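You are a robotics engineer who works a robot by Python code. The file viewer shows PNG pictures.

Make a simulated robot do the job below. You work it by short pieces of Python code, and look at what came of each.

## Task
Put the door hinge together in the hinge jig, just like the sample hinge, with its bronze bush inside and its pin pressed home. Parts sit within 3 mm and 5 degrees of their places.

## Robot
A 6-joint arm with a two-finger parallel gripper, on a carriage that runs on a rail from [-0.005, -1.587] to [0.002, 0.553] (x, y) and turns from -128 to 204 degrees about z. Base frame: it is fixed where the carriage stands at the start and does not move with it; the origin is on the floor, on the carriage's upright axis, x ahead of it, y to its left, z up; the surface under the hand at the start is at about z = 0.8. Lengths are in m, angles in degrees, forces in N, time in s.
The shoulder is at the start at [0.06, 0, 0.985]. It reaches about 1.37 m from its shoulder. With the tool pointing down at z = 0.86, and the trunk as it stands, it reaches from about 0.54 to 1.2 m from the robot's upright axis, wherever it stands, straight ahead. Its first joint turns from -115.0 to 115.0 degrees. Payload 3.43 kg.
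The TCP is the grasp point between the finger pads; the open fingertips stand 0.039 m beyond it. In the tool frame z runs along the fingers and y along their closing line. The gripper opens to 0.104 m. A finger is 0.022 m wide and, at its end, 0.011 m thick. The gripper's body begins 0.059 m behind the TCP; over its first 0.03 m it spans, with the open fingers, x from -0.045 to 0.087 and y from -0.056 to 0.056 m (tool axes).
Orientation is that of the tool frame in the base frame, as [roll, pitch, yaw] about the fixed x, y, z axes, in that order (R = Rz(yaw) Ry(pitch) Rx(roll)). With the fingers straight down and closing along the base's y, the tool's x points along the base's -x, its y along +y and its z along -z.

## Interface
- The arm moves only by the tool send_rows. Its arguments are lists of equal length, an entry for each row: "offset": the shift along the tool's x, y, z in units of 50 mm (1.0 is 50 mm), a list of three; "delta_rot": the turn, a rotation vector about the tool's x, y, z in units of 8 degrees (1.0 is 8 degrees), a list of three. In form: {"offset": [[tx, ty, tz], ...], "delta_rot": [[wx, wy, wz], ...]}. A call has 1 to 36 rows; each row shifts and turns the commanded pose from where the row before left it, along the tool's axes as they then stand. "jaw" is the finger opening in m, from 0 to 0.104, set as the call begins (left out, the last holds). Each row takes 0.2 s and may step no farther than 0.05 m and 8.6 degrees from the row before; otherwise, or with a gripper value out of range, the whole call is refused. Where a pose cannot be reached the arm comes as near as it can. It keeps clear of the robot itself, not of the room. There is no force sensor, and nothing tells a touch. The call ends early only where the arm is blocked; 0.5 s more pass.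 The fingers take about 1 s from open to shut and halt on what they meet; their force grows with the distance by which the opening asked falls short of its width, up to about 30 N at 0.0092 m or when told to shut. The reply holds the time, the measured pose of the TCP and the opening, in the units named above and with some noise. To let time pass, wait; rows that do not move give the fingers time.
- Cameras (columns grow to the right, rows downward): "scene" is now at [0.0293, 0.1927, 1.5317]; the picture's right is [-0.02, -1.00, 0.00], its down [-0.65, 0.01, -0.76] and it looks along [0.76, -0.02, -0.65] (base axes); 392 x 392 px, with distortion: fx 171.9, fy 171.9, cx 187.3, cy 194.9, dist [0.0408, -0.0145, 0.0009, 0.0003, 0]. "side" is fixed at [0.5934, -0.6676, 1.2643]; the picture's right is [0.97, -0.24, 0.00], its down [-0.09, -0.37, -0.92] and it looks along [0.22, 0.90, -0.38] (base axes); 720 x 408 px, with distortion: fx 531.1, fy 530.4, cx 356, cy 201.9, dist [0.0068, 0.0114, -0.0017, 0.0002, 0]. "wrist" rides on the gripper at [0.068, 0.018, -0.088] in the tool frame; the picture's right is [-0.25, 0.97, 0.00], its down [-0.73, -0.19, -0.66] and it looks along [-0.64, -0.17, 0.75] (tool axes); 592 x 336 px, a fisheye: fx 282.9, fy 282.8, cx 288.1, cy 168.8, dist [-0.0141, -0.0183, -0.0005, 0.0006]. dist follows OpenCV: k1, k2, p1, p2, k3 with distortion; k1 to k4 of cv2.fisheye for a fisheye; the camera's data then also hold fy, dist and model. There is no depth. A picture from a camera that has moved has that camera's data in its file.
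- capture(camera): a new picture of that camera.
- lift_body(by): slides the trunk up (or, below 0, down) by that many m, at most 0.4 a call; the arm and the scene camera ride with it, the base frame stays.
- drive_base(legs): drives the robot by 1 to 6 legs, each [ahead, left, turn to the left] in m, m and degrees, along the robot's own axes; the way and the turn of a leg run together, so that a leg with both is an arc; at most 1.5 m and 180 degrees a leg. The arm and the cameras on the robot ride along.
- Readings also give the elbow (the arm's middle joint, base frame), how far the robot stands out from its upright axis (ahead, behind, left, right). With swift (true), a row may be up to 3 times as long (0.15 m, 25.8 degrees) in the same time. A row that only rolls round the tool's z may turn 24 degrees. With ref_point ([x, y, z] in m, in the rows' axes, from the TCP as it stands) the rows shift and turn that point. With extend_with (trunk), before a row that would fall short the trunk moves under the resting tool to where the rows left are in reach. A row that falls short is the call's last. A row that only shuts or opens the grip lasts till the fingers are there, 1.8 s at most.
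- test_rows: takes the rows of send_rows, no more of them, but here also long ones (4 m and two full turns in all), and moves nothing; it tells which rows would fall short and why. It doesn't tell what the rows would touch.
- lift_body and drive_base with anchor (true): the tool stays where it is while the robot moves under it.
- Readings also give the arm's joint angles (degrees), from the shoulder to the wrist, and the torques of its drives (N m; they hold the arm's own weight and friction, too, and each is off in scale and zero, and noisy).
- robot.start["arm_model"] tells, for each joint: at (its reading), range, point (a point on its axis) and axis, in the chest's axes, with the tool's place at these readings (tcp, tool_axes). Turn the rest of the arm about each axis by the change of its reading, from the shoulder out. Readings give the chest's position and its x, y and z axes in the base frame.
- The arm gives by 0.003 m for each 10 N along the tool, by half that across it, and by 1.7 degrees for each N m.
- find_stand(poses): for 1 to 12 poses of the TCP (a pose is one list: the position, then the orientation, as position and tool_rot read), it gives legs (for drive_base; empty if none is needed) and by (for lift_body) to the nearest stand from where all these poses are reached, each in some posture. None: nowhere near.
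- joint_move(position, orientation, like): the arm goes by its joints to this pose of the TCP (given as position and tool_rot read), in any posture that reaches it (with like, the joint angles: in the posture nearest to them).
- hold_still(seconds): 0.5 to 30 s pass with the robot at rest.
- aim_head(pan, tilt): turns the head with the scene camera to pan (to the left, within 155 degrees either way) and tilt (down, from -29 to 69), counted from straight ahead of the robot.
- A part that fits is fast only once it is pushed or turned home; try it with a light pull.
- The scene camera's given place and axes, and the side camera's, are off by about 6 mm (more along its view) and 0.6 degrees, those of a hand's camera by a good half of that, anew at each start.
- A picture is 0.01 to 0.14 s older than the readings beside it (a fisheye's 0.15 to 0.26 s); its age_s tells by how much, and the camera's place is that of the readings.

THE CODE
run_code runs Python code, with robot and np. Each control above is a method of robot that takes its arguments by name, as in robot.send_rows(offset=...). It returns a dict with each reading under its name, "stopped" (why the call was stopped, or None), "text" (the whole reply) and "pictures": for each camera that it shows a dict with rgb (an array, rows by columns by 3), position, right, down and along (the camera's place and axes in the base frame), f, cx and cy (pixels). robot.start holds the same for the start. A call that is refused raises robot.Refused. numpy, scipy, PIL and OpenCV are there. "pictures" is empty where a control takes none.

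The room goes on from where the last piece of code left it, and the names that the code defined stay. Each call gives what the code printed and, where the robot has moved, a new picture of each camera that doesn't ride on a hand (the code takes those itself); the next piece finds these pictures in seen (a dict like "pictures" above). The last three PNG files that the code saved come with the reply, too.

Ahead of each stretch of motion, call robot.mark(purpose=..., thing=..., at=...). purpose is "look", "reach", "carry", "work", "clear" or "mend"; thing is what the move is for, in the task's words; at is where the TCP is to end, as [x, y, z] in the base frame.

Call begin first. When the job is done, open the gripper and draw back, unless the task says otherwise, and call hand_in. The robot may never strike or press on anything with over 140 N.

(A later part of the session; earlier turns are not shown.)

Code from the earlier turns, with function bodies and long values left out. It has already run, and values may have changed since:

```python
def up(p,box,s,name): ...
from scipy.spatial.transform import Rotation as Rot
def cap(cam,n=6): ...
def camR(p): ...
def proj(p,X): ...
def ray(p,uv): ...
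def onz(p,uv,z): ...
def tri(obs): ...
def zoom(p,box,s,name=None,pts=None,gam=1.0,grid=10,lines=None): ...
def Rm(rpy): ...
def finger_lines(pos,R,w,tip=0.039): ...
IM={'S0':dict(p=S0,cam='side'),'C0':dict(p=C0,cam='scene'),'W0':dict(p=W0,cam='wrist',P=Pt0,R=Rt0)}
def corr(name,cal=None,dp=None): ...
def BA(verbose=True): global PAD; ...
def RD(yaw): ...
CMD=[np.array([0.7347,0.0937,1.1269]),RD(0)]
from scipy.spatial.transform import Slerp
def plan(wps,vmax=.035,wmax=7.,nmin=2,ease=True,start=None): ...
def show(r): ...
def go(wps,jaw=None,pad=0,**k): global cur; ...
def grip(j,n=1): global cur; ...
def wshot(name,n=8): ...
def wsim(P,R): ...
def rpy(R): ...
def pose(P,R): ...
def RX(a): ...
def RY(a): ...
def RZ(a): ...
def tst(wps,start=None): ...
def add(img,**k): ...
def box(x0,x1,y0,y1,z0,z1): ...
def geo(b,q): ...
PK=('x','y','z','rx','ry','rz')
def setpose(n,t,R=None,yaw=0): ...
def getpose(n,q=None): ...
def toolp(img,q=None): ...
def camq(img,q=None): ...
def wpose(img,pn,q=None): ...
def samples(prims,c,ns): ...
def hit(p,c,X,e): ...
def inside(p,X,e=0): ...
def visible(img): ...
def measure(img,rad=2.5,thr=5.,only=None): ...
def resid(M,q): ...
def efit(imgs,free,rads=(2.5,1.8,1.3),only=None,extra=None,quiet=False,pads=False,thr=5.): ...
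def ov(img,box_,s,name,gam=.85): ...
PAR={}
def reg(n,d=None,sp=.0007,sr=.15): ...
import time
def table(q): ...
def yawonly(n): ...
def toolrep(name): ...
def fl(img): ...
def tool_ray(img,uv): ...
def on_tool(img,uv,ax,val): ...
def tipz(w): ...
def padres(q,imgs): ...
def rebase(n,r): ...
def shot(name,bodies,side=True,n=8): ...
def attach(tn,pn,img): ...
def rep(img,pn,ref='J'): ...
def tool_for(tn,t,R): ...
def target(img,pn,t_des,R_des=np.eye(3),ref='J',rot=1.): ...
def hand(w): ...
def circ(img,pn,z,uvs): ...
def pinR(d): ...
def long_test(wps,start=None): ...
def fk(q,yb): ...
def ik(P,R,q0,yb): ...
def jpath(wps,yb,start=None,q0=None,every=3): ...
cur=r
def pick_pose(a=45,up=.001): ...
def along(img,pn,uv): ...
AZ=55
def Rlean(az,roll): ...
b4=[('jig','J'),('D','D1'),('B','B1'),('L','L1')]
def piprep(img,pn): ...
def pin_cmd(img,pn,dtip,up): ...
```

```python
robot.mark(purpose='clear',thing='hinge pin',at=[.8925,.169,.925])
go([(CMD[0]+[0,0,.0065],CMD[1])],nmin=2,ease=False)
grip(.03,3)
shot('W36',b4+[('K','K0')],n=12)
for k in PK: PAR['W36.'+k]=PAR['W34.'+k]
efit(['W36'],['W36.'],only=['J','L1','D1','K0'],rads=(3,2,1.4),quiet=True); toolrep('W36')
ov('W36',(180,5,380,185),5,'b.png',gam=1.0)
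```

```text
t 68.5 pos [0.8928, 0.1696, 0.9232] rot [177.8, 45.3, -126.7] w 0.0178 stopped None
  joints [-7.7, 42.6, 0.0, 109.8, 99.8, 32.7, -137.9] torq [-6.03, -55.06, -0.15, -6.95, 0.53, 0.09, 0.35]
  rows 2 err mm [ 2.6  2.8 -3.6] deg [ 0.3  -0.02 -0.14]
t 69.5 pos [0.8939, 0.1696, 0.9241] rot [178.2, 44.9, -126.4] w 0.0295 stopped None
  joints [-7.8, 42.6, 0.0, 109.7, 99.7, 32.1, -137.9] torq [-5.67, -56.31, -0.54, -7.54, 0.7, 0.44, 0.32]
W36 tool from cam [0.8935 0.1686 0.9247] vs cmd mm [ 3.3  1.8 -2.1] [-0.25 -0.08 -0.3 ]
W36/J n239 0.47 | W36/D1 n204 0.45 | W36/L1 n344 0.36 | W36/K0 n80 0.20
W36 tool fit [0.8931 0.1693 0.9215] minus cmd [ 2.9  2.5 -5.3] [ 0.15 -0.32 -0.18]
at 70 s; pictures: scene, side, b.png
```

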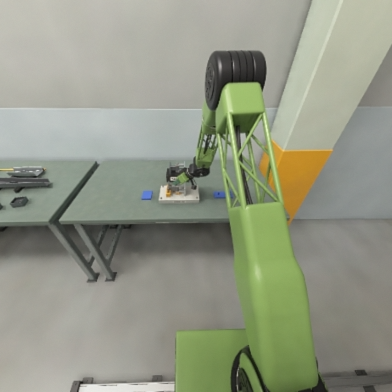

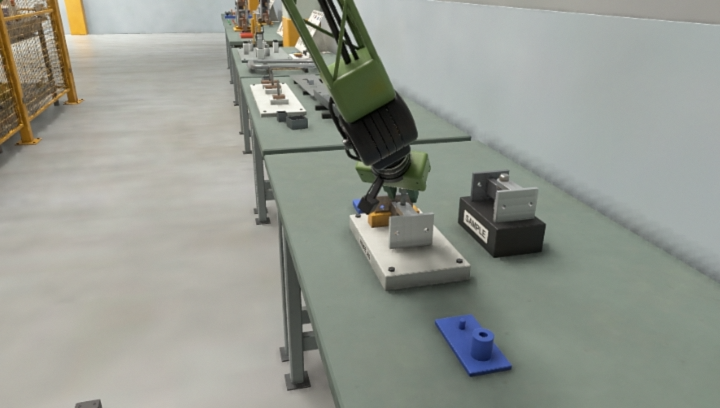

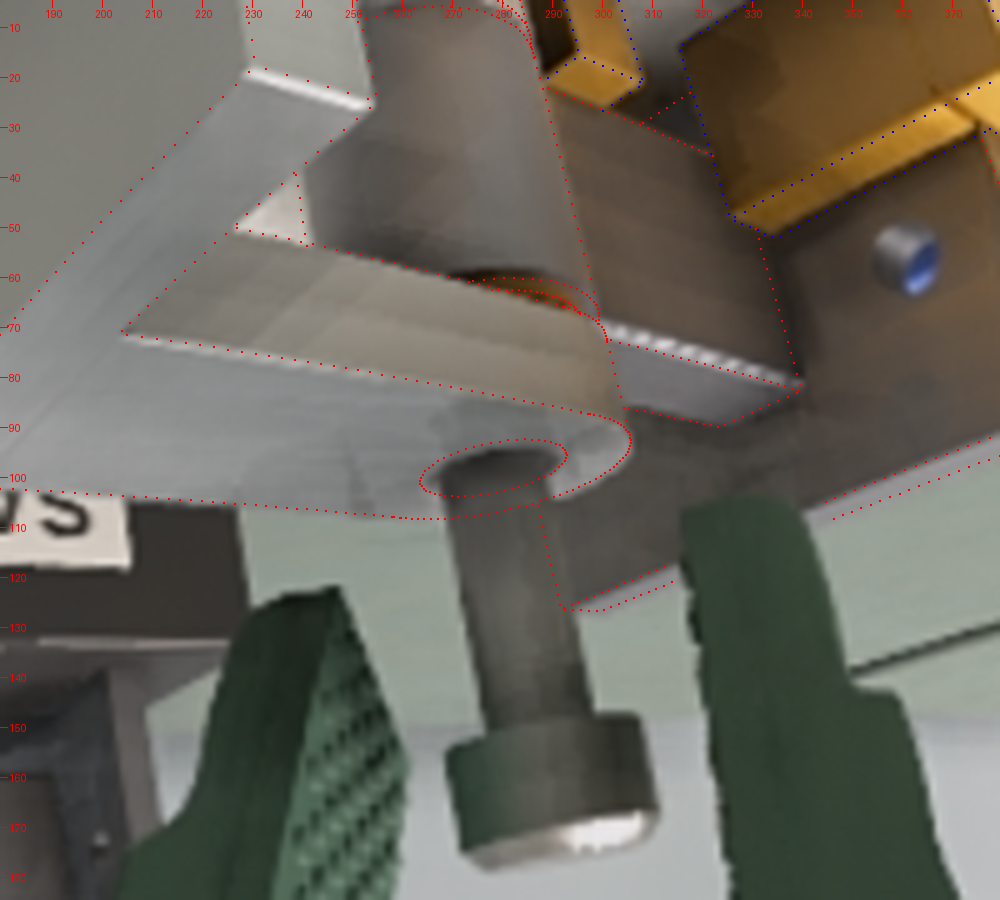

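```python
tl,Rl=getpose('L1'); hole=tl+Rl@[0,-.0002,PAR['l_z3']]
setpose('P1',hole+[0,0,.0245+PAR['p_f']]); IM['W36']['bodies']=b4+[('K','K0'),('P','P1')]
efit(['W36'],['P1.z'],only=['P1'],rads=(3,2,1.4),thr=4); print('head underside above lug',(PAR['P1.z']-PAR['p_f']-hole[2])*1e3)
ztop=PAR['P1.z']+.0016+.001
BIAS=np.array([.0025,.002,-.003])
Rv=RD(AZ); sl=Slerp([0,1],Rot.from_matrix([CMD[1],Rv])); c=CMD[0].copy()
w1=[(c+[-.001,-.001,.022],CMD[1]),(np.r_[hole[:2]-[.003,.004],ztop+.040]-BIAS,sl(.45).as_matrix())]
w2=[(np.r_[hole[:2],ztop+.035]-BIAS,sl(.9).as_matrix()),(np.r_[hole[:2],ztop+tipz(0)+.006]-BIAS,Rv)]
jpath(w1+w2,-.0614); print(long_test(w1+w2+[(np.r_[hole[:2],.88],Rv)]))
robot.mark(purpose='reach',thing='hinge pin',at=[round(hole[0],4),round(hole[1],4),round(ztop+tipz(0),4)])
go(w1,vmax=.02,wmax=4.5,ease=False)
go(w2,jaw=0.0,vmax=.02,wmax=4.5,pad=2)
shot('W37',b4+[('P','P1')],n=10)
efit(['W37'],['W37.'],only=['J','L1','D1'],rads=(4,2,1.4),quiet=True); toolrep('W37')
P,R=toolp('W37'); print('tip minus head top',((P+R[:,2]*tipz(0)-getpose('P1')[0]-[0,0,.0016])*1e3).round(1))
ov('W37',(160,0,400,200),5,'b.png',gam=1.0); ov('S37',(375,150,435,225),13,'c.png')
```

```text
W36/P1 n117 0.24
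P1.z 921.93(0.04)
head underside above lug 25.243755040727066
rows 10 end [-16.  43.  91.   0.  46. -39.] min [ -16.   39.   91.    0.   26. -138.] max [ -8.  43. 110.  99.  46. -39.] maxstep [ 1.  1.  3. 19.  6. 19.]
every row is in reach
t 71.2 pos [0.8966, 0.1763, 0.964] rot [178.8, 24.8, -125.9] w 0.0295 stopped None
  joints [-11.5, 39.8, 0.0, 100.8, 40.4, 27.3, -77.0] torq [-5.79, -55.12, 0.26, -10.14, 0.45, -0.34, 0.41]
  rows 6 err mm [ 2.   2.4 -3.5] deg [ 0.2   0.25 -0.26]
t 73.2 pos [0.9014, 0.1818, 0.9505] rot [179.7, 0.1, -125.2] w 0.0002 stopped None
  joints [-15.9, 43.9, 0.0, 90.0, 0.3, 46.2, -39.0] torq [-4.95, -61.86, 0.33, -10.71, 0.44, -0.18, 0.39]
  rows 10 err mm [ 3.8  3.9 -2.9] deg [ 0.25  0.19 -0.2 ]
W37 tool from cam [0.9016 0.1803 0.9532] vs cmd mm [ 4.   2.4 -0.2] [ 0.19 -0.04 -0.11]
W37/J n379 0.19 | W37/D1 n129 0.48 | W37/L1 n295 0.31
W37 tool fit [0.9008 0.1813 0.9494] minus cmd [ 3.2  3.4 -4. ] [ 0.49 -0.17 -0.04]
tip minus head top [0.7 1.6 6. ]
at 73 s; pictures: scene, side, b.png, c.png
```

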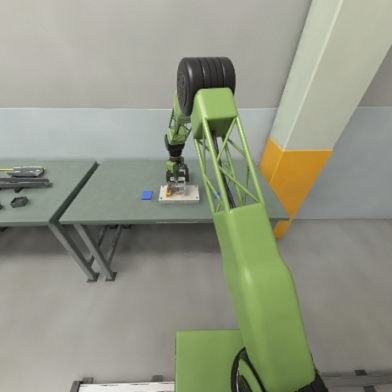

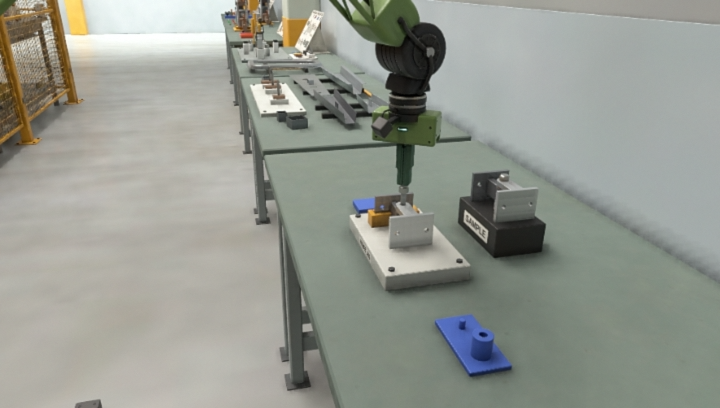

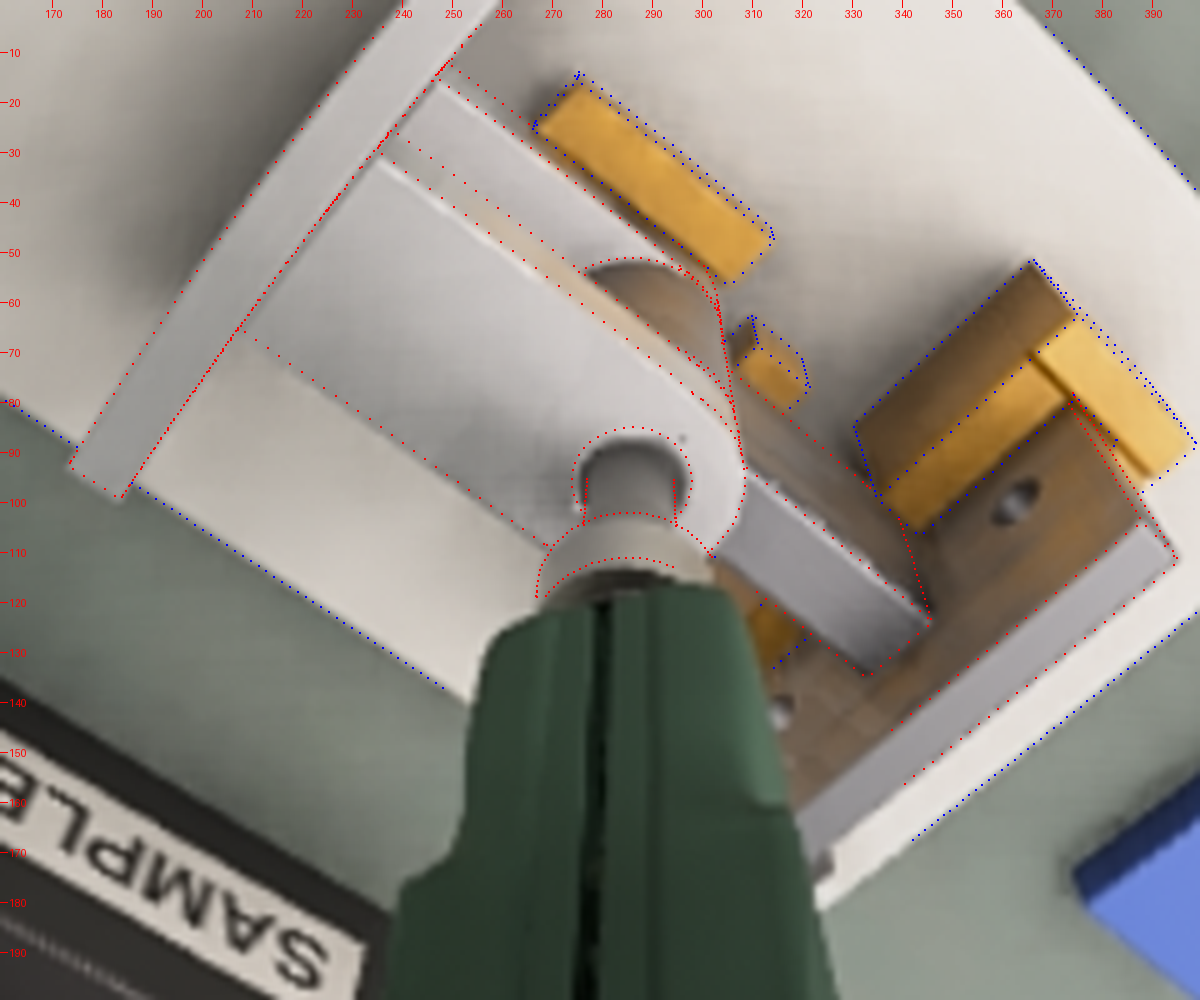

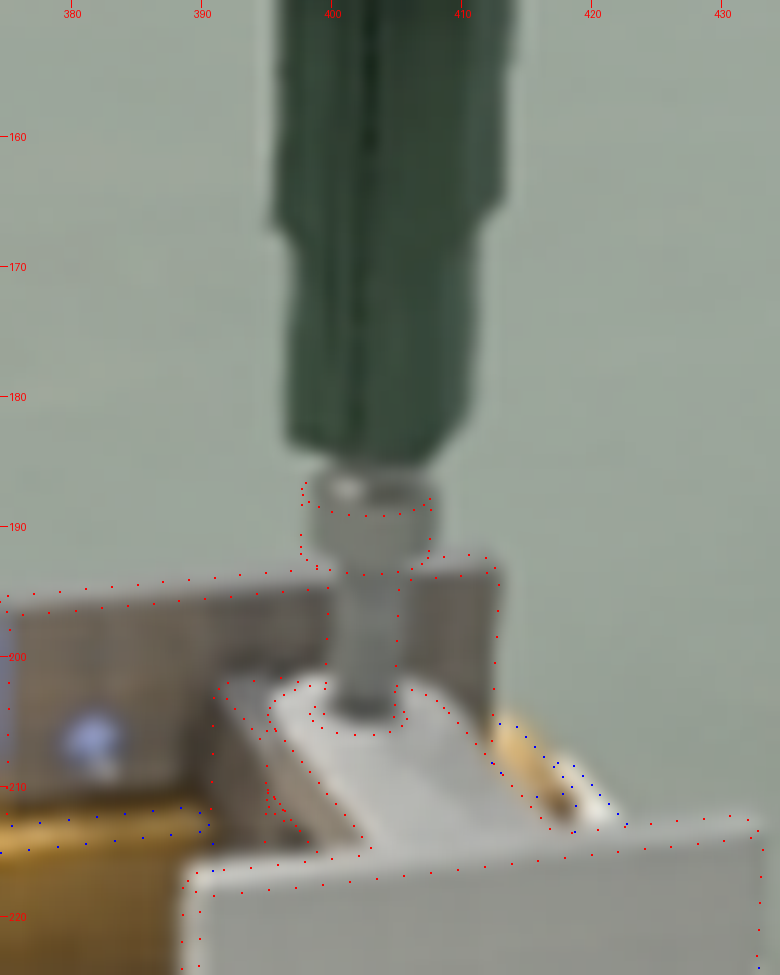

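```python
robot.mark(purpose='work',thing='hinge pin',at=[round(hole[0],4),round(hole[1],4),.919])
Z0=cur['position'][2]
def press(dz,name,dxy=(0,0)):
    r=go([(CMD[0]+[dxy[0],dxy[1],-dz],CMD[1])],vmax=.004,pad=2)
    shot(name,b4+[('P','P1')],n=10)
    IM[name]['skip']=['P1']
    for k in PK: PAR[name+'.'+k]=PAR['W37.'+k]
    efit([name],[name+'.'],only=['J','L1','D1'],rads=(4,2,1.4),quiet=True); toolrep(name)
    P,R=toolp(name); gap=(P+R[:,2]*tipz(0))[2]-.0016-PAR['p_f']-hole[2]
    print('head above lug if touching %.1f mm; force from give %.0f N; from shoulder %.0f N'%(gap*1e3,(P[2]-CMD[0][2]+.004)/.0003,(r['joint torques'][1]+62.5)/.87))
    PAR['P1.z']=hole[2]+gap+PAR['p_f']
    ov(name,(160,0,400,200),5,'b.png',gam=1.0); ov('S'+name[1:],(375,160,435,225),13,'c.png')
press(.018,'W38',(-.0004,-.0011))
```

```text
t 75.1 pos [0.8996, 0.18, 0.9388] rot [179.8, 0.4, -125.1] w 0.0002 stopped None
  joints [-15.8, 44.4, 0.0, 90.6, 0.5, 44.8, -39.2] torq [-3.49, -49.58, 0.62, -6.06, 0.09, -0.38, 0.32]
  rows 9 err mm [2.4 3.2 3.4] deg [ 0.44 -0.07 -0.1 ]
W38 tool from cam [0.9002 0.1795 0.9406] vs cmd mm [2.9 2.7 5.2] [ 0.39 -0.1  -0.09]
W38/J n406 0.16 | W38/D1 n138 0.71 | W38/L1 n256 0.35
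W38 tool fit [0.8996 0.1803 0.9376] minus cmd [2.4 3.5 2.2] [ 0.47 -0.24 -0.19]
head above lug if touching 19.5 mm; force from give 21 N; from shoulder 15 N
at 75 s; pictures: scene, side, b.png, c.png
```

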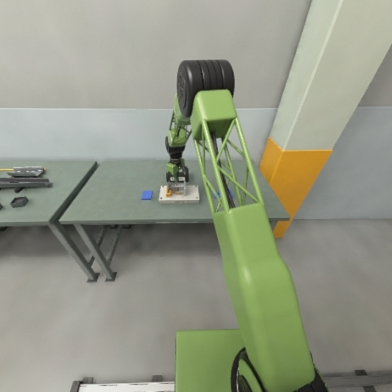

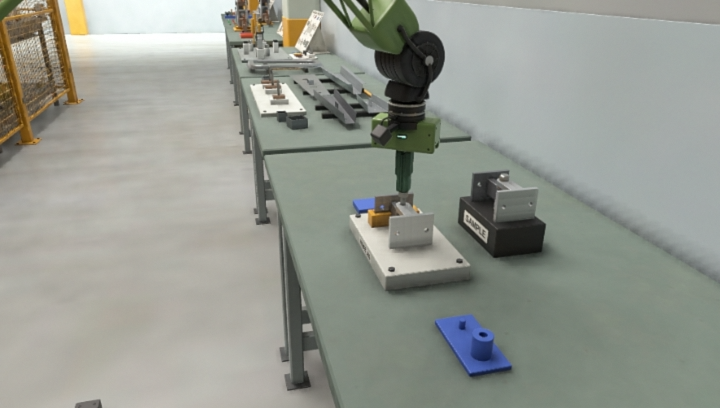

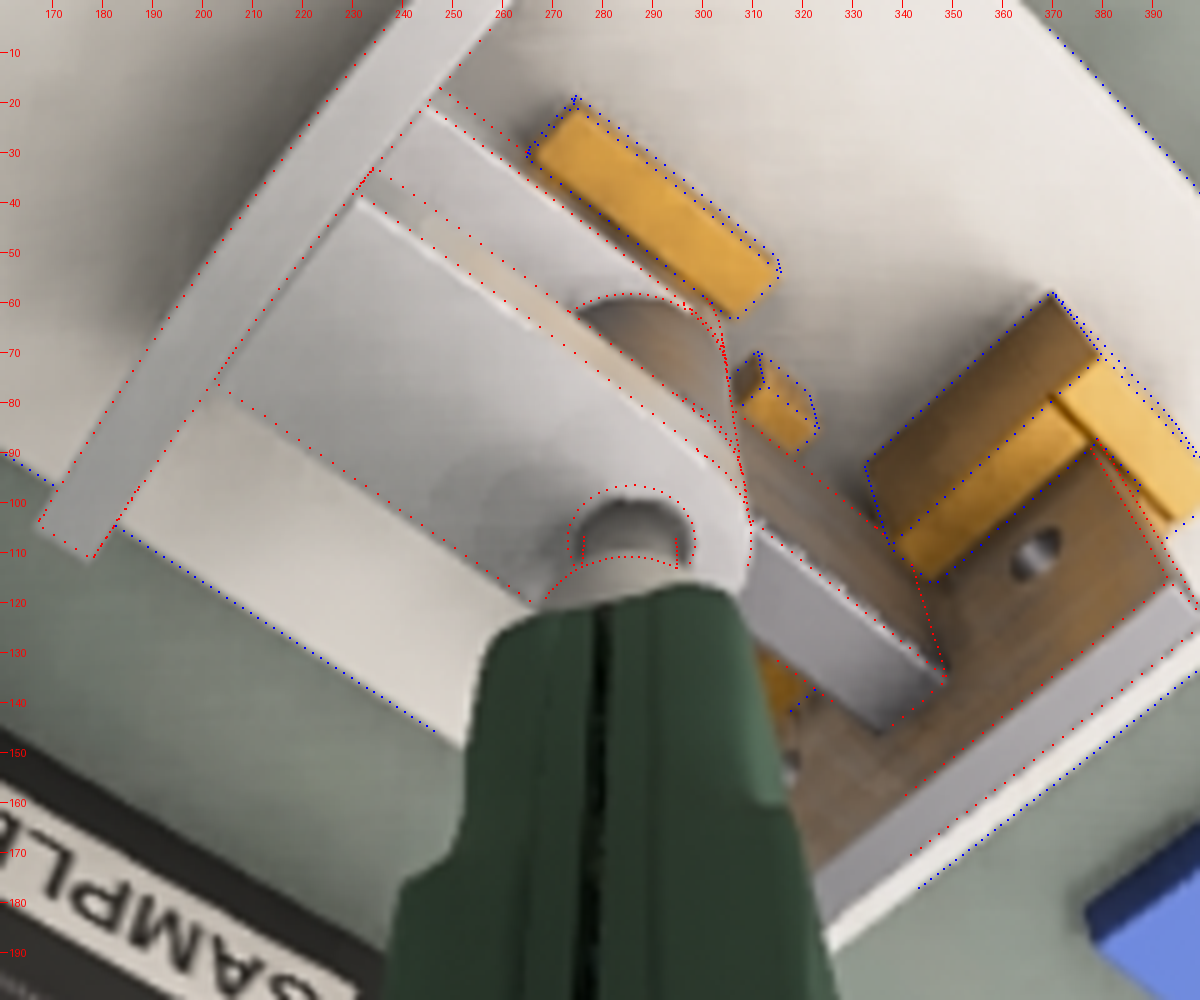

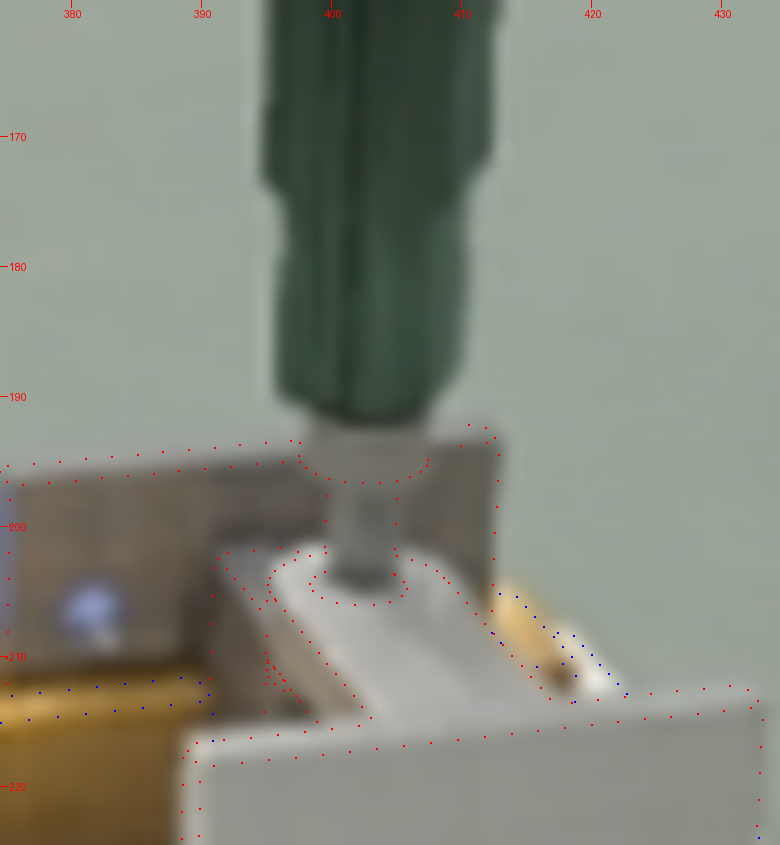

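```python
press(.024,'W39',(.0003,0))
```

```text
t 77.4 pos [0.8996, 0.1805, 0.9213] rot [-180.0, 0.3, -125.1] w 0.0002 stopped None
  joints [-15.8, 45.4, 0.0, 91.1, 0.2, 43.3, -39.0] torq [-3.32, -34.31, -0.32, 3.27, 0.02, 0.56, 0.31]
  rows 11 err mm [2.1 3.7 9.9] deg [ 0.25 -0.17 -0.1 ]
W39 tool from cam [0.899  0.1806 0.9231] vs cmd mm [ 1.5  3.9 11.7] [ 0.12 -0.24 -0.16]
W39/J n406 0.16 | W39/D1 n149 0.51 | W39/L1 n326 0.33
W39 tool fit [0.8997 0.1808 0.9209] minus cmd [2.2 4.  9.5] [ 0.06 -0.23 -0.27]
head above lug if touching 2.7 mm; force from give 45 N; from shoulder 32 N
at 77 s; pictures: scene, side, b.png, c.png
```

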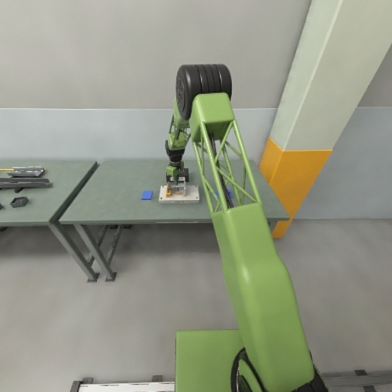

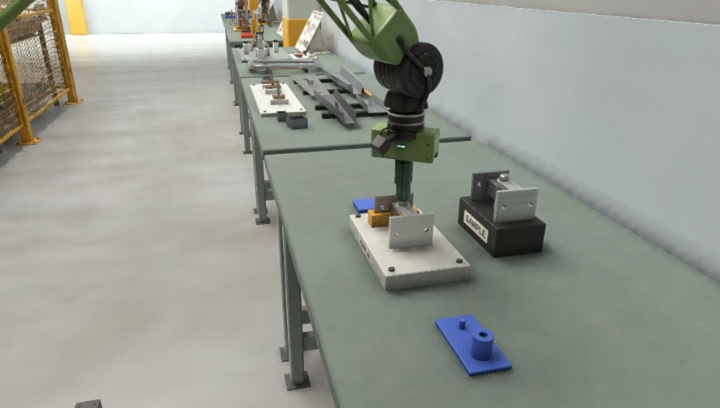

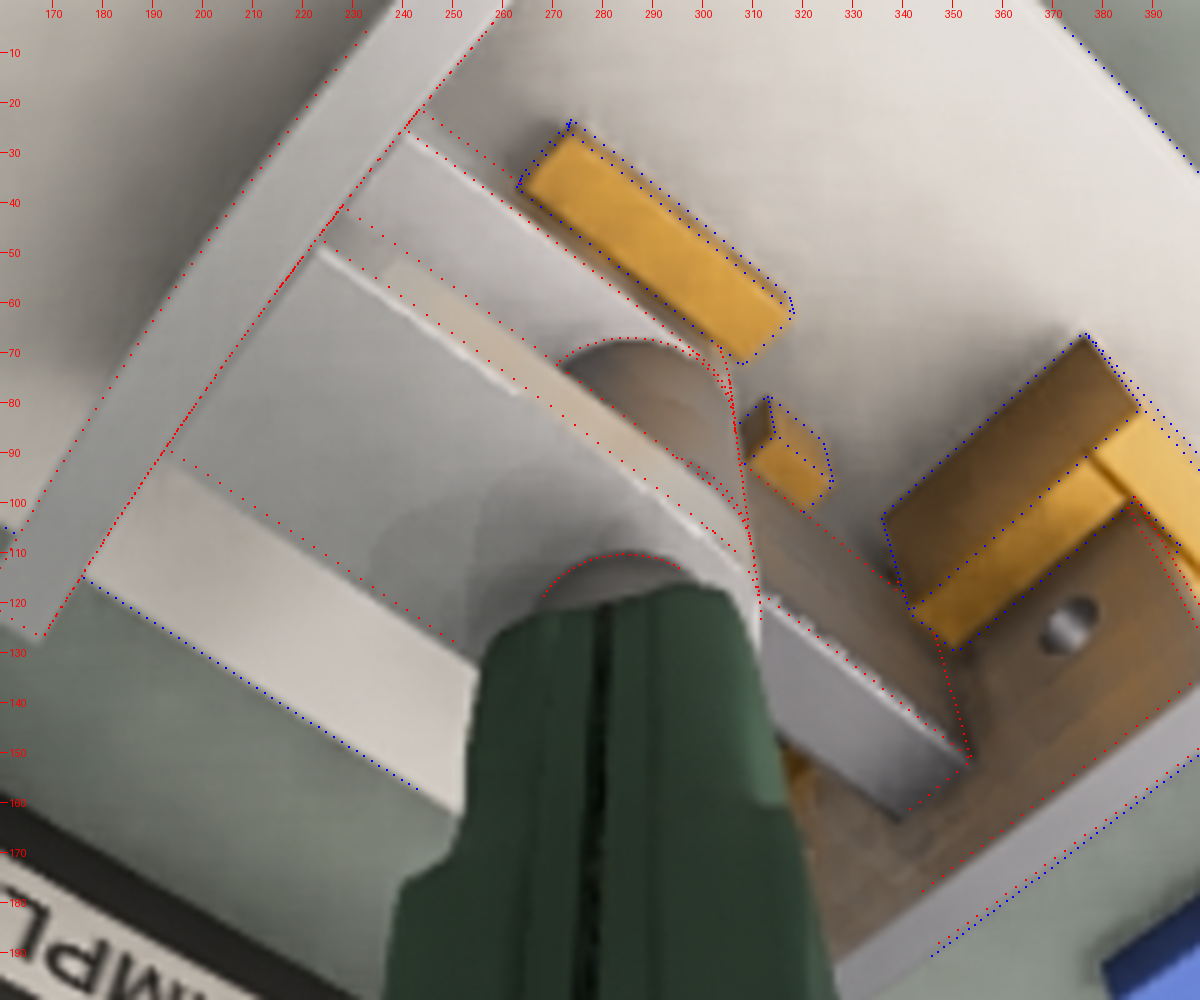

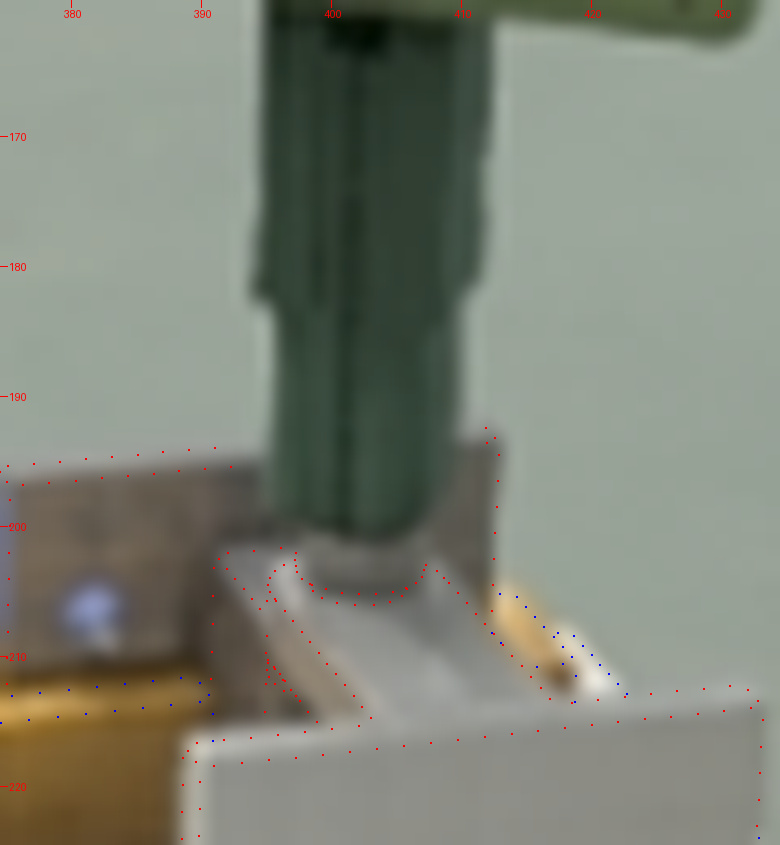

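```python
press(.005,'W40',(0,-.0002))
```

```text
t 78.7 pos [0.8996, 0.1806, 0.9213] rot [-180.0, 0.2, -125.1] w 0.0002 stopped None
  joints [-15.8, 45.5, 0.0, 91.0, 0.2, 43.4, -38.9] torq [-2.28, -26.34, -0.2, 4.27, -0.27, -0.11, 0.53]
  rows 6 err mm [ 2.1  4.  14.9] deg [ 0.16 -0.11 -0.1 ]
W40 tool from cam [0.899  0.1807 0.9231] vs cmd mm [ 1.5  4.1 16.7] [ 0.1  -0.21 -0.17]
W40/J n390 0.16 | W40/D1 n134 0.45 | W40/L1 n316 0.35
W40 tool fit [0.8996 0.1809 0.9209] minus cmd [ 2.1  4.4 14.5] [-0.01 -0.21 -0.31]
head above lug if touching 2.7 mm; force from give 62 N; from shoulder 42 N
at 79 s; pictures: scene, side, b.png, c.png
```

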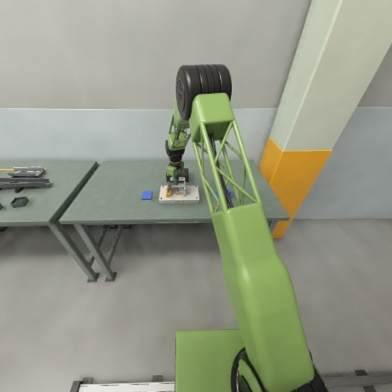

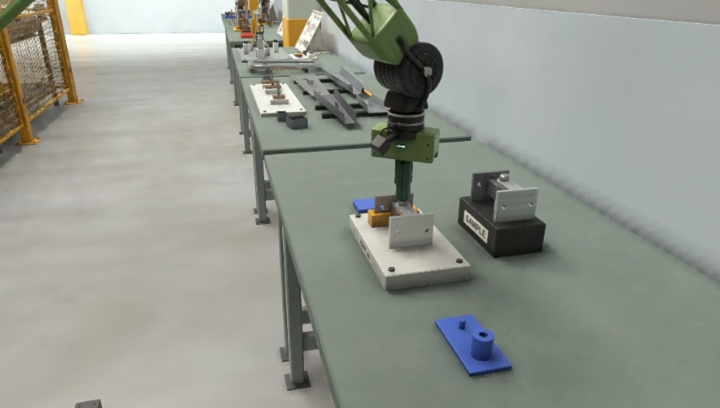

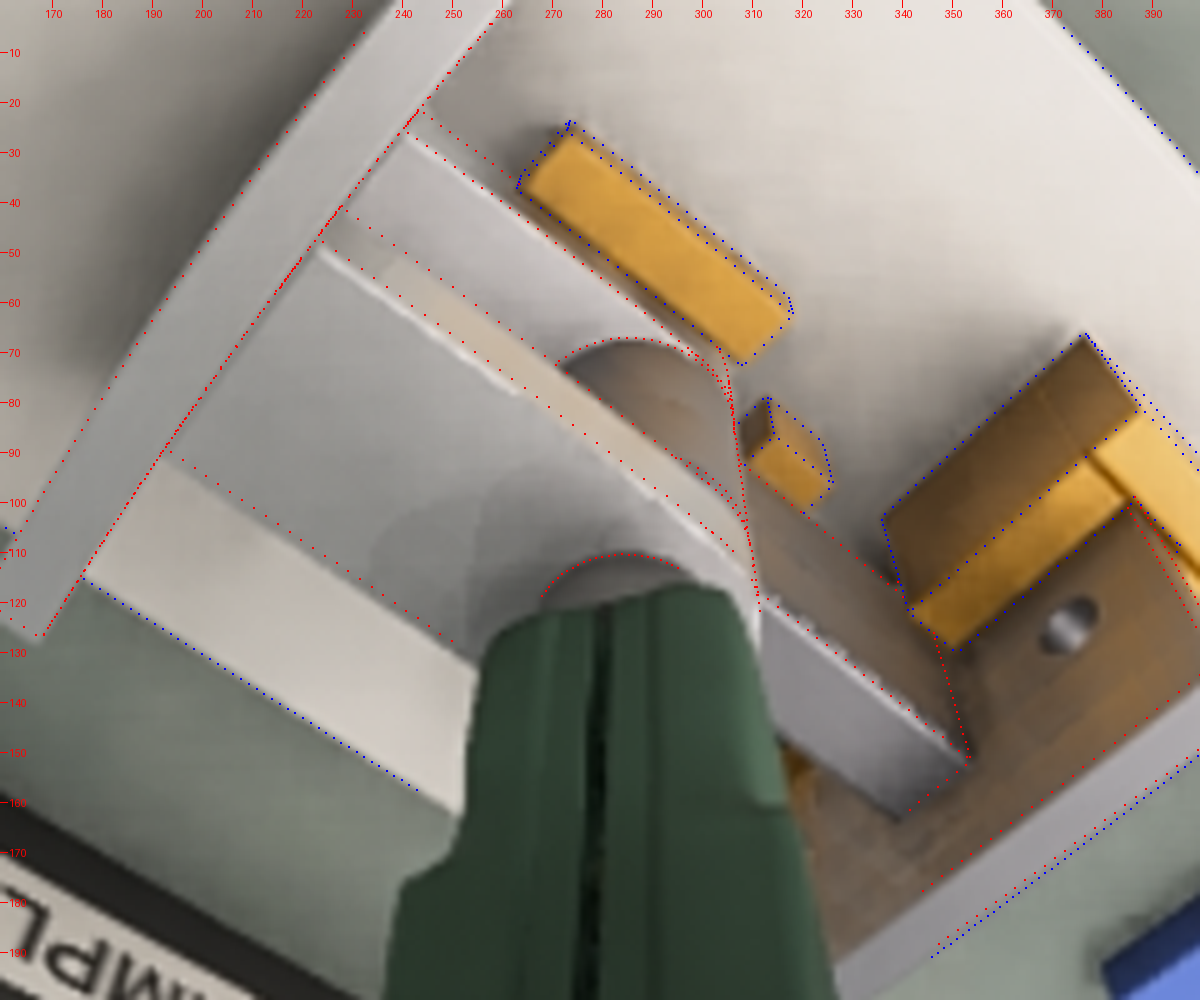

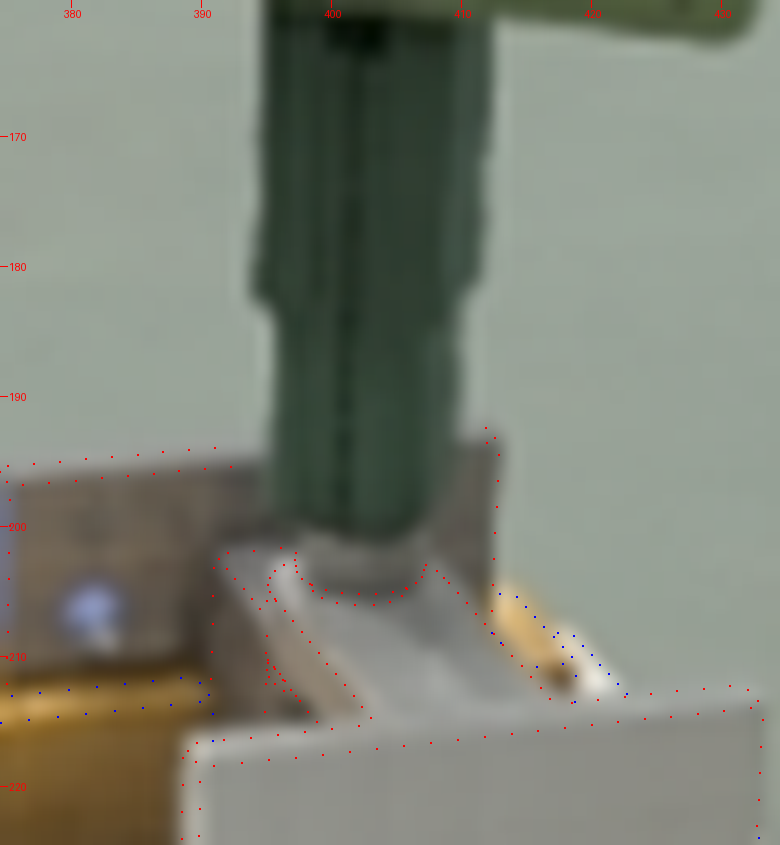

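```python
setpose('LS',[1.0985,.1795,.8595]); setpose('DS',[1.0985,.2315,.8595]); setpose('PS',[1.0985,.1795,.8595+.0599+PAR['p_f']]); setpose('BS',[1.0985,.1795,.8595+.047])
samp=[('L','LS'),('D','DS'),('P','PS'),('B','BS')]
for n in('W31','W32','W33','W34','W35','W36','W0','W1','W2','S0'):
    IM[n]['bodies']=[b for b in IM[n]['bodies'] if b not in samp]+samp
ov('W32',(80,90,220,200),8,'a.png',gam=1.); ov('S0',(460,160,550,230),11,'b.png')
zoom(IM['W36']['p'],(80,120,230,250),7,'c.png',gam=1.)
```

```text
at 79 s; pictures: a.png, b.png, c.png
```

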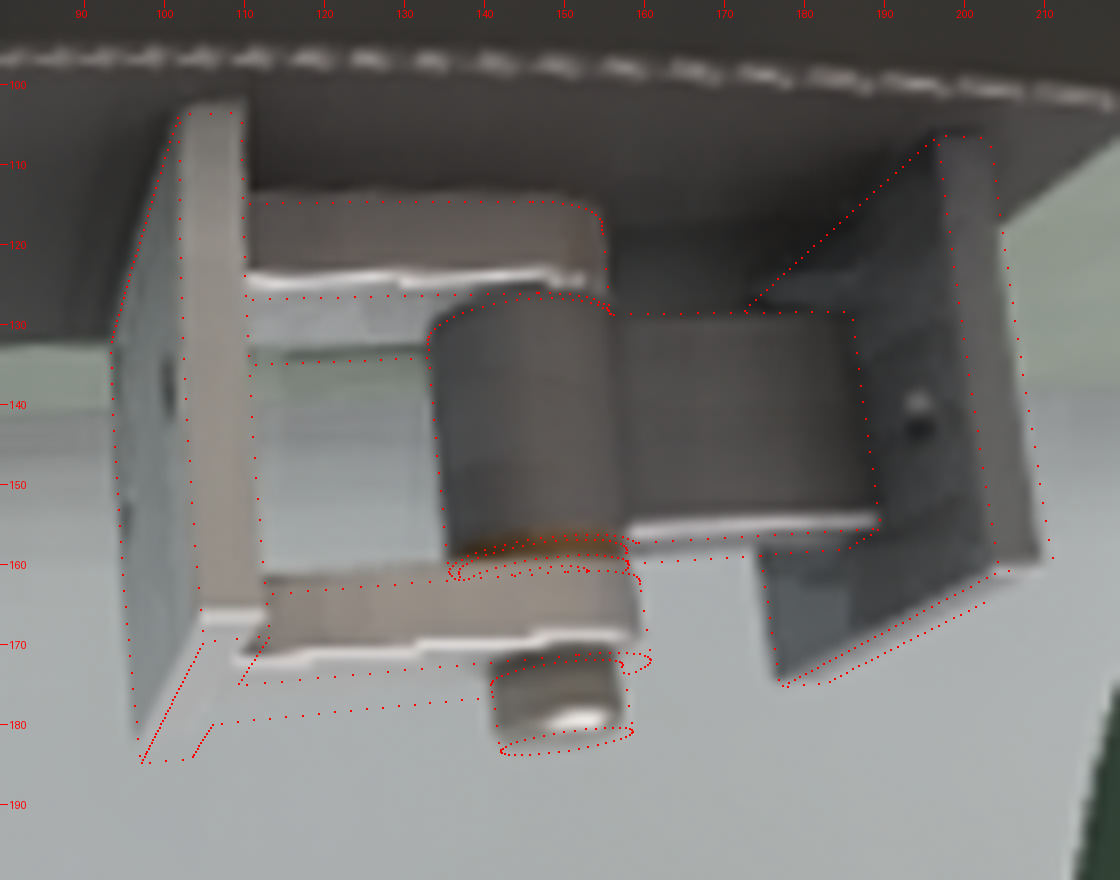

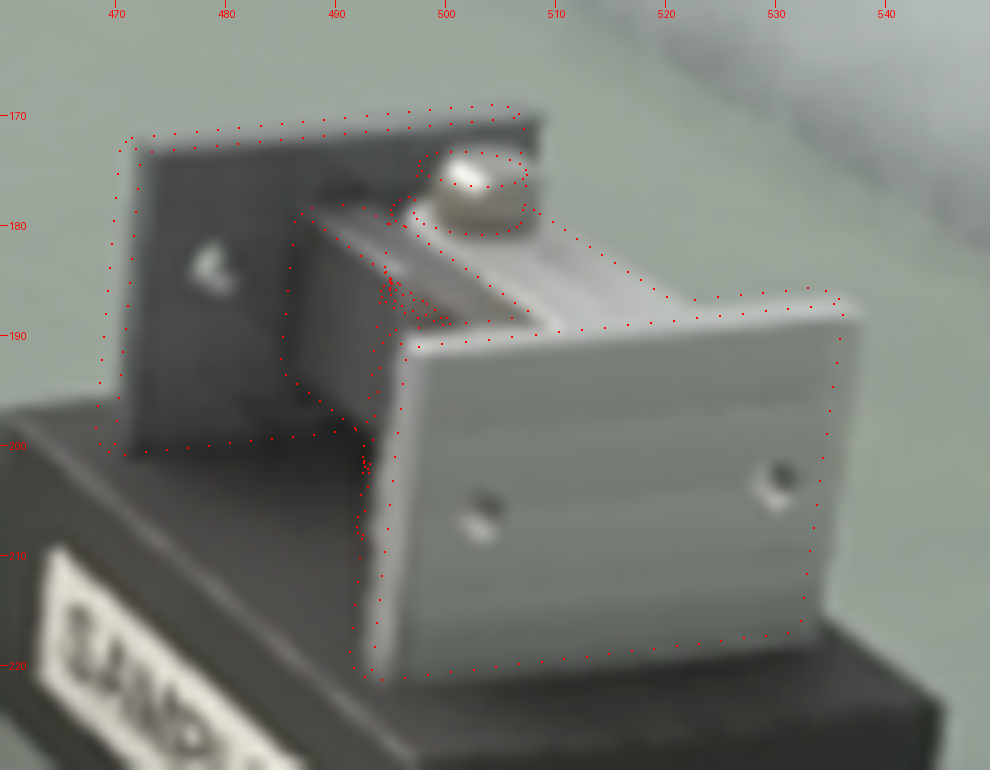

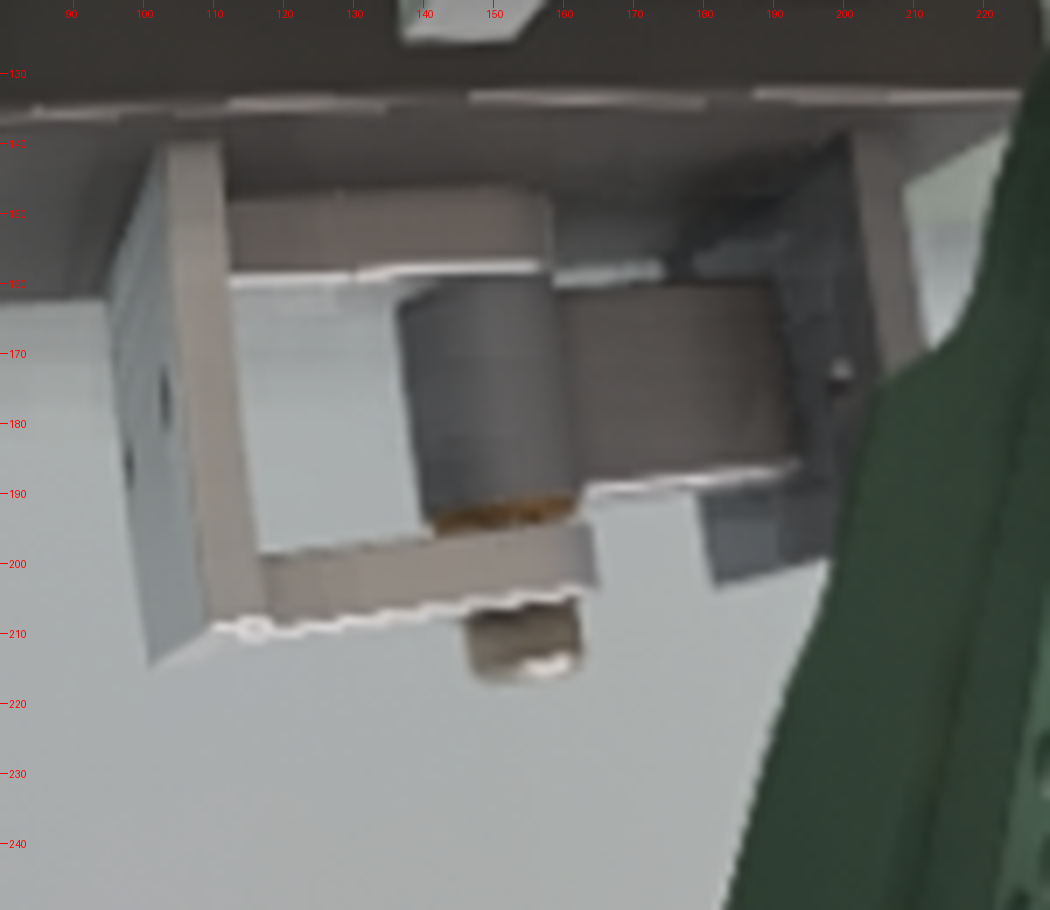

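```python
SAVE=dict(PAR)
for n in('LS','DS','PS','BS'): PAR[n+'.x']+=.002; PAR[n+'.z']-=.0008
tie=lambda q:[(q['PS.x']-q['LS.x'])/.0002,(q['PS.y']-q['LS.y'])/.0002,(q['l_h']-q['l_z3'])/.0002,(q['DS.z']-q['LS.z'])/.0003,(q['DS.x']-q['LS.x'])/.0003,(q['DS.y']-q['LS.y']-q['d_L'])/.0003]
W6=['W31','W32','W33','W34','W36']
efit(W6+['S0','W0','W1','W2'],['LS.x','LS.y','LS.z','DS.x','DS.y','DS.z','PS.x','PS.y','PS.z','l_h','l_z1','l_z2','l_z3','d_h','d_z0','d_z1'],only=['LS','DS','PS'],extra=tie,rads=(3,2,1.4),thr=4)
print('sample: head cyl top above lug',(PAR['PS.z']-PAR['LS.z']-PAR['l_z3'])*1e3,' p_f',PAR['p_f']*1e3)
ov('W36',(90,130,220,230),8,'a.png',gam=1.)
```

```text
W31/LS n197 0.31 | W31/DS n186 0.22 | W31/PS n16 0.51 | W32/LS n207 0.32 | W32/DS n166 0.27 | W32/PS n14 0.74 | W33/LS n212 0.34 | W33/DS n114 0.34 | W33/PS n10 0.38 | W34/LS n225 0.23 | W34/DS n116 0.37 | W34/PS n17 0.18 | W36/LS n207 0.49 | W36/DS n73 0.44 | W36/PS n35 0.46 | S0/LS n50 0.51 | S0/DS n32 0.69 | S0/PS n9 0.53 | W0/LS n106 0.55 | W0/DS n92 0.31 | W0/PS n9 0.89 | W1/LS n117 0.69 | W1/DS n87 0.37 | W1/PS n6 0.41 | W2/LS n144 0.48 | W2/DS n112 0.27 | W2/PS n9 1.07
LS.x 1100.23(0.17), LS.y 179.28(0.04), LS.z 857.76(0.09), DS.x 1100.20(0.15), DS.y 231.36(0.07), DS.z 858.26(0.20), PS.x 1100.27(0.24), PS.y 179.34(0.14), PS.z 926.15(0.10), l_h 58.85(0.13), l_z1 11.26(0.11), l_z2 48.44(0.14), l_z3 59.30(0.11), d_h 58.76(0.21), d_z0 14.66(0.23), d_z1 44.95(0.22)
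sample: head cyl top above lug 9.087046307809425  p_f 8.75
at 79 s; pictures: a.png
```

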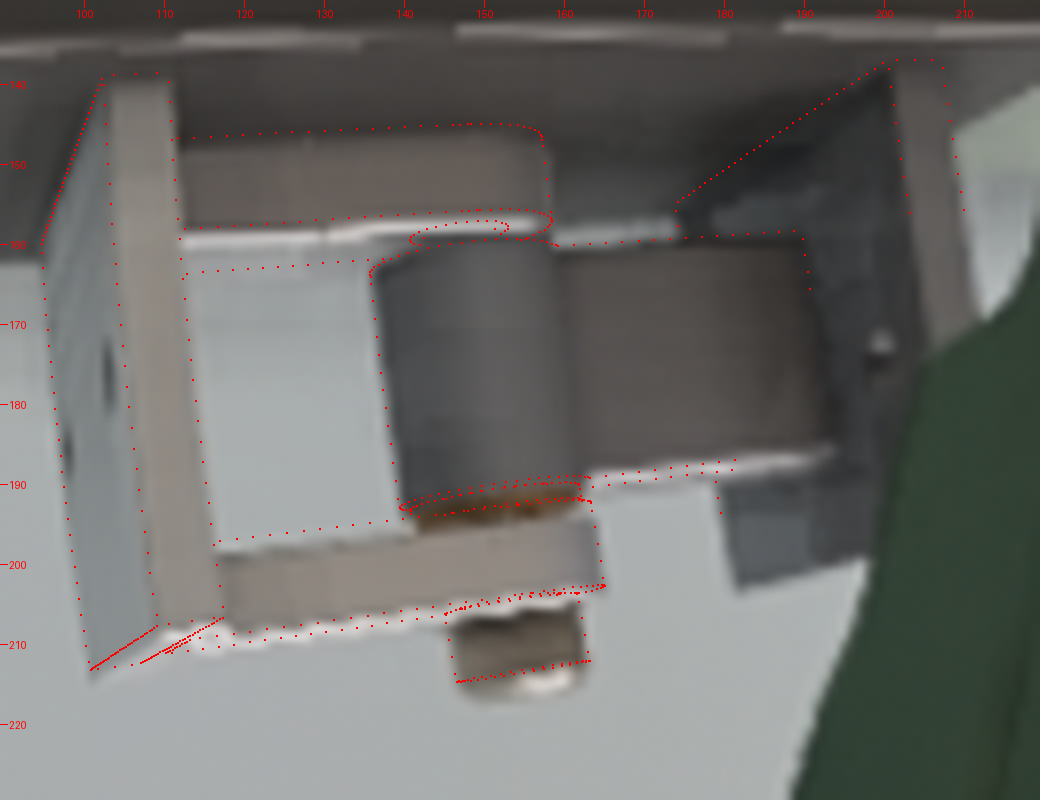

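```python
tl,Rl=getpose('L1'); h=tl+Rl@[0,-.0002,0]
PAR['p_f']=.009
setpose('P1',[h[0],h[1],.9222]); setpose('P2',[h[0],h[1],.9164]); setpose('P3',[h[0],h[1],.8996])
for n,p in(('W36','P1'),('W37','P1'),('W38','P2'),('W39','P3'),('W40','P3')):
    IM[n]['bodies']=b4+[('P',p),('K','K0')]+(samp if n=='W36' else []); IM[n]['skip']=['B1','BS']
    IM['S'+n[1:]]['bodies']=b4+[('P',p)]
for n in('W33','W34'): IM[n]['skip']=['B1','BS','TP2']
IM['S36']['skip']=['P1','B1']
PAR['L1.z']+=.001
def tie(q):
    t,R=getpose('L1',q); h=t+R@[0,-.0002,.06]; r=[(q['l_h']-q['l_z3'])/.0002]
    for p in('P1','P2','P3'): r+=[(q[p+'.x']-h[0])/.0004,(q[p+'.y']-h[1])/.0004]
    return r
t0=time.time()
efit(['W33','W34','W36','W37','W38','W40','S37','S27'],['W33.','W34.','W36.','W37.','W38.','W40.','L1.','D1.','l_h','l_z1','l_z2','l_z3','l_R','l_r','l_L','d_h','d_z0','d_z1','p_f']+[p+'.'+k for p in('P1','P2','P3') for k in 'xyz'],only=['J','L1','D1','K0','P1','P2','P3','LS','DS'],extra=tie,rads=(2.2,1.4),thr=4)
t,R=getpose('L1'); top=(t+R@[0,0,PAR['l_z3']])[2]
print(time.time()-t0,'lug top',top,[round((PAR[p+'.z']-PAR['p_f']-top)*1e3,2) for p in('P1','P2','P3')])
for n in('W37','W38','W40'): P,R=toolp(n); print(n,'fingertip above lug',((P+R[:,2]*tipz(0))[2]-top)*1e3)
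rep('W40','L1'); rep('W40','D1')
ov('W40',(215,55,325,150),10,'a.png',gam=1.); ov('W36',(235,70,325,185),9,'b.png',gam=1.); ov('S40',(388,190,418,218),30,'c.png')
```

```text
W33/J n78 0.15 | W33/D1 n189 0.15 | W33/L1 n238 0.20 | W33/K0 n97 0.26 | W33/LS n237 0.28 | W33/DS n114 0.33 | W34/J n144 0.22 | W34/D1 n232 0.18 | W34/L1 n296 0.21 | W34/K0 n83 0.30 | W34/LS n233 0.20 | W34/DS n111 0.26 | W36/J n216 0.22 | W36/D1 n217 0.24 | W36/L1 n359 0.25 | W36/P1 n125 0.27 | W36/K0 n79 0.35 | W36/LS n209 0.23 | W36/DS n69 0.29 | W37/J n394 0.20 | W37/D1 n133 0.16 | W37/L1 n314 0.23 | W37/P1 n52 0.33 | W37/K0 n171 0.24 | W38/J n404 0.19 | W38/D1 n153 0.20 | W38/L1 n268 0.17 | W38/P2 n20 0.08 | W38/K0 n179 0.34 | W40/J n391 0.25 | W40/D1 n180 0.27 | W40/L1 n345 0.16 | W40/P3 n26 0.11 | W40/K0 n186 0.34 | S37/J n270 0.09 | S37/D1 n9 0.08 | S37/L1 n67 0.25 | S37/P1 n18 0.26 | S27/J n238 0.11 | S27/D1 n10 0.29 | S27/L1 n62 0.23
W33.x 0.59(0.09), W33.y -0.19(0.09), W33.z -1.38(0.07), W33.rx 0.40(0.03), W33.ry 0.27(0.03), W33.rz 0.12(0.02), W34.x 0.23(0.08), W34.y -0.43(0.08), W34.z -0.31(0.06), W34.rx 0.34(0.03), W34.ry 0.30(0.03), W34.rz 0.18(0.02), W36.x -0.66(0.06), W36.y -0.71(0.07), W36.z -1.37(0.05), W36.rx 0.24(0.03), W36.ry 0.32(0.03), W36.rz 0.11(0.02), W37.x -0.70(0.10), W37.y -0.25(0.07), W37.z -0.55(0.09), W37.rx 0.20(0.03), W37.ry 0.03(0.04), W37.rz 0.05(0.03), W38.x -0.17(0.09), W38.y -0.11(0.07), W38.z -0.54(0.08), W38.rx 0.15(0.03), W38.ry 0.11(0.04), W38.rz -0.06(0.03), W40.x 0.19(0.07), W40.y -0.58(0.06), W40.z -0.23(0.07), W40.rx 0.22(0.03), W40.ry 0.04(0.04), W40.rz 0.00(0.03), L1.x 900.42(0.07), L1.y 180.03(0.07), L1.z 829.70(0.11), L1.rx 0.21(0.04), L1.ry 0.34(0.05), L1.rz 0.08(0.04), D1.x 899.96(0.09), D1.y 231.59(0.12), D1.z 829.81(0.17), D1.rx -0.48(0.13), D1.ry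 -0.01(0.08), D1.rz 0.39(0.09), l_h 59.59(0.10), l_z1 11.61(0.10), l_z2 49.19(0.09), l_z3 59.47(0.09), l_R 13.11(0.02), l_r 5.94(0.06), l_L 49.88(0.05), d_h 59.11(0.15), d_z0 13.52(0.12), d_z1 45.35(0.16), p_f 8.82(0.08), P1.x 901.22(0.10), P1.y 179.90(0.09), P1.z 922.99(0.08), P2.x 900.61(0.33), P2.y 179.46(0.29), P2.z 915.20(0.75), P3.x 900.47(0.33), P3.y 179.65(0.27), P3.z 898.46(0.75)
76.84128022193909 lug top 0.8891669363452692 [np.float64(25.0), np.float64(17.21), np.float64(0.47)]
W37 fingertip above lug 41.543346069138785
W38 fingertip above lug 29.4139598180867
W40 fingertip above lug 12.20875961200063
L1 in J [ -0.15 -51.95   0.52] rot [ 0.23  0.09 -0.23]
D1 in J [-0.8  -0.39  0.63] rot [-0.41  0.69  0.38]
at 79 s; pictures: a.png, b.png, c.png
```

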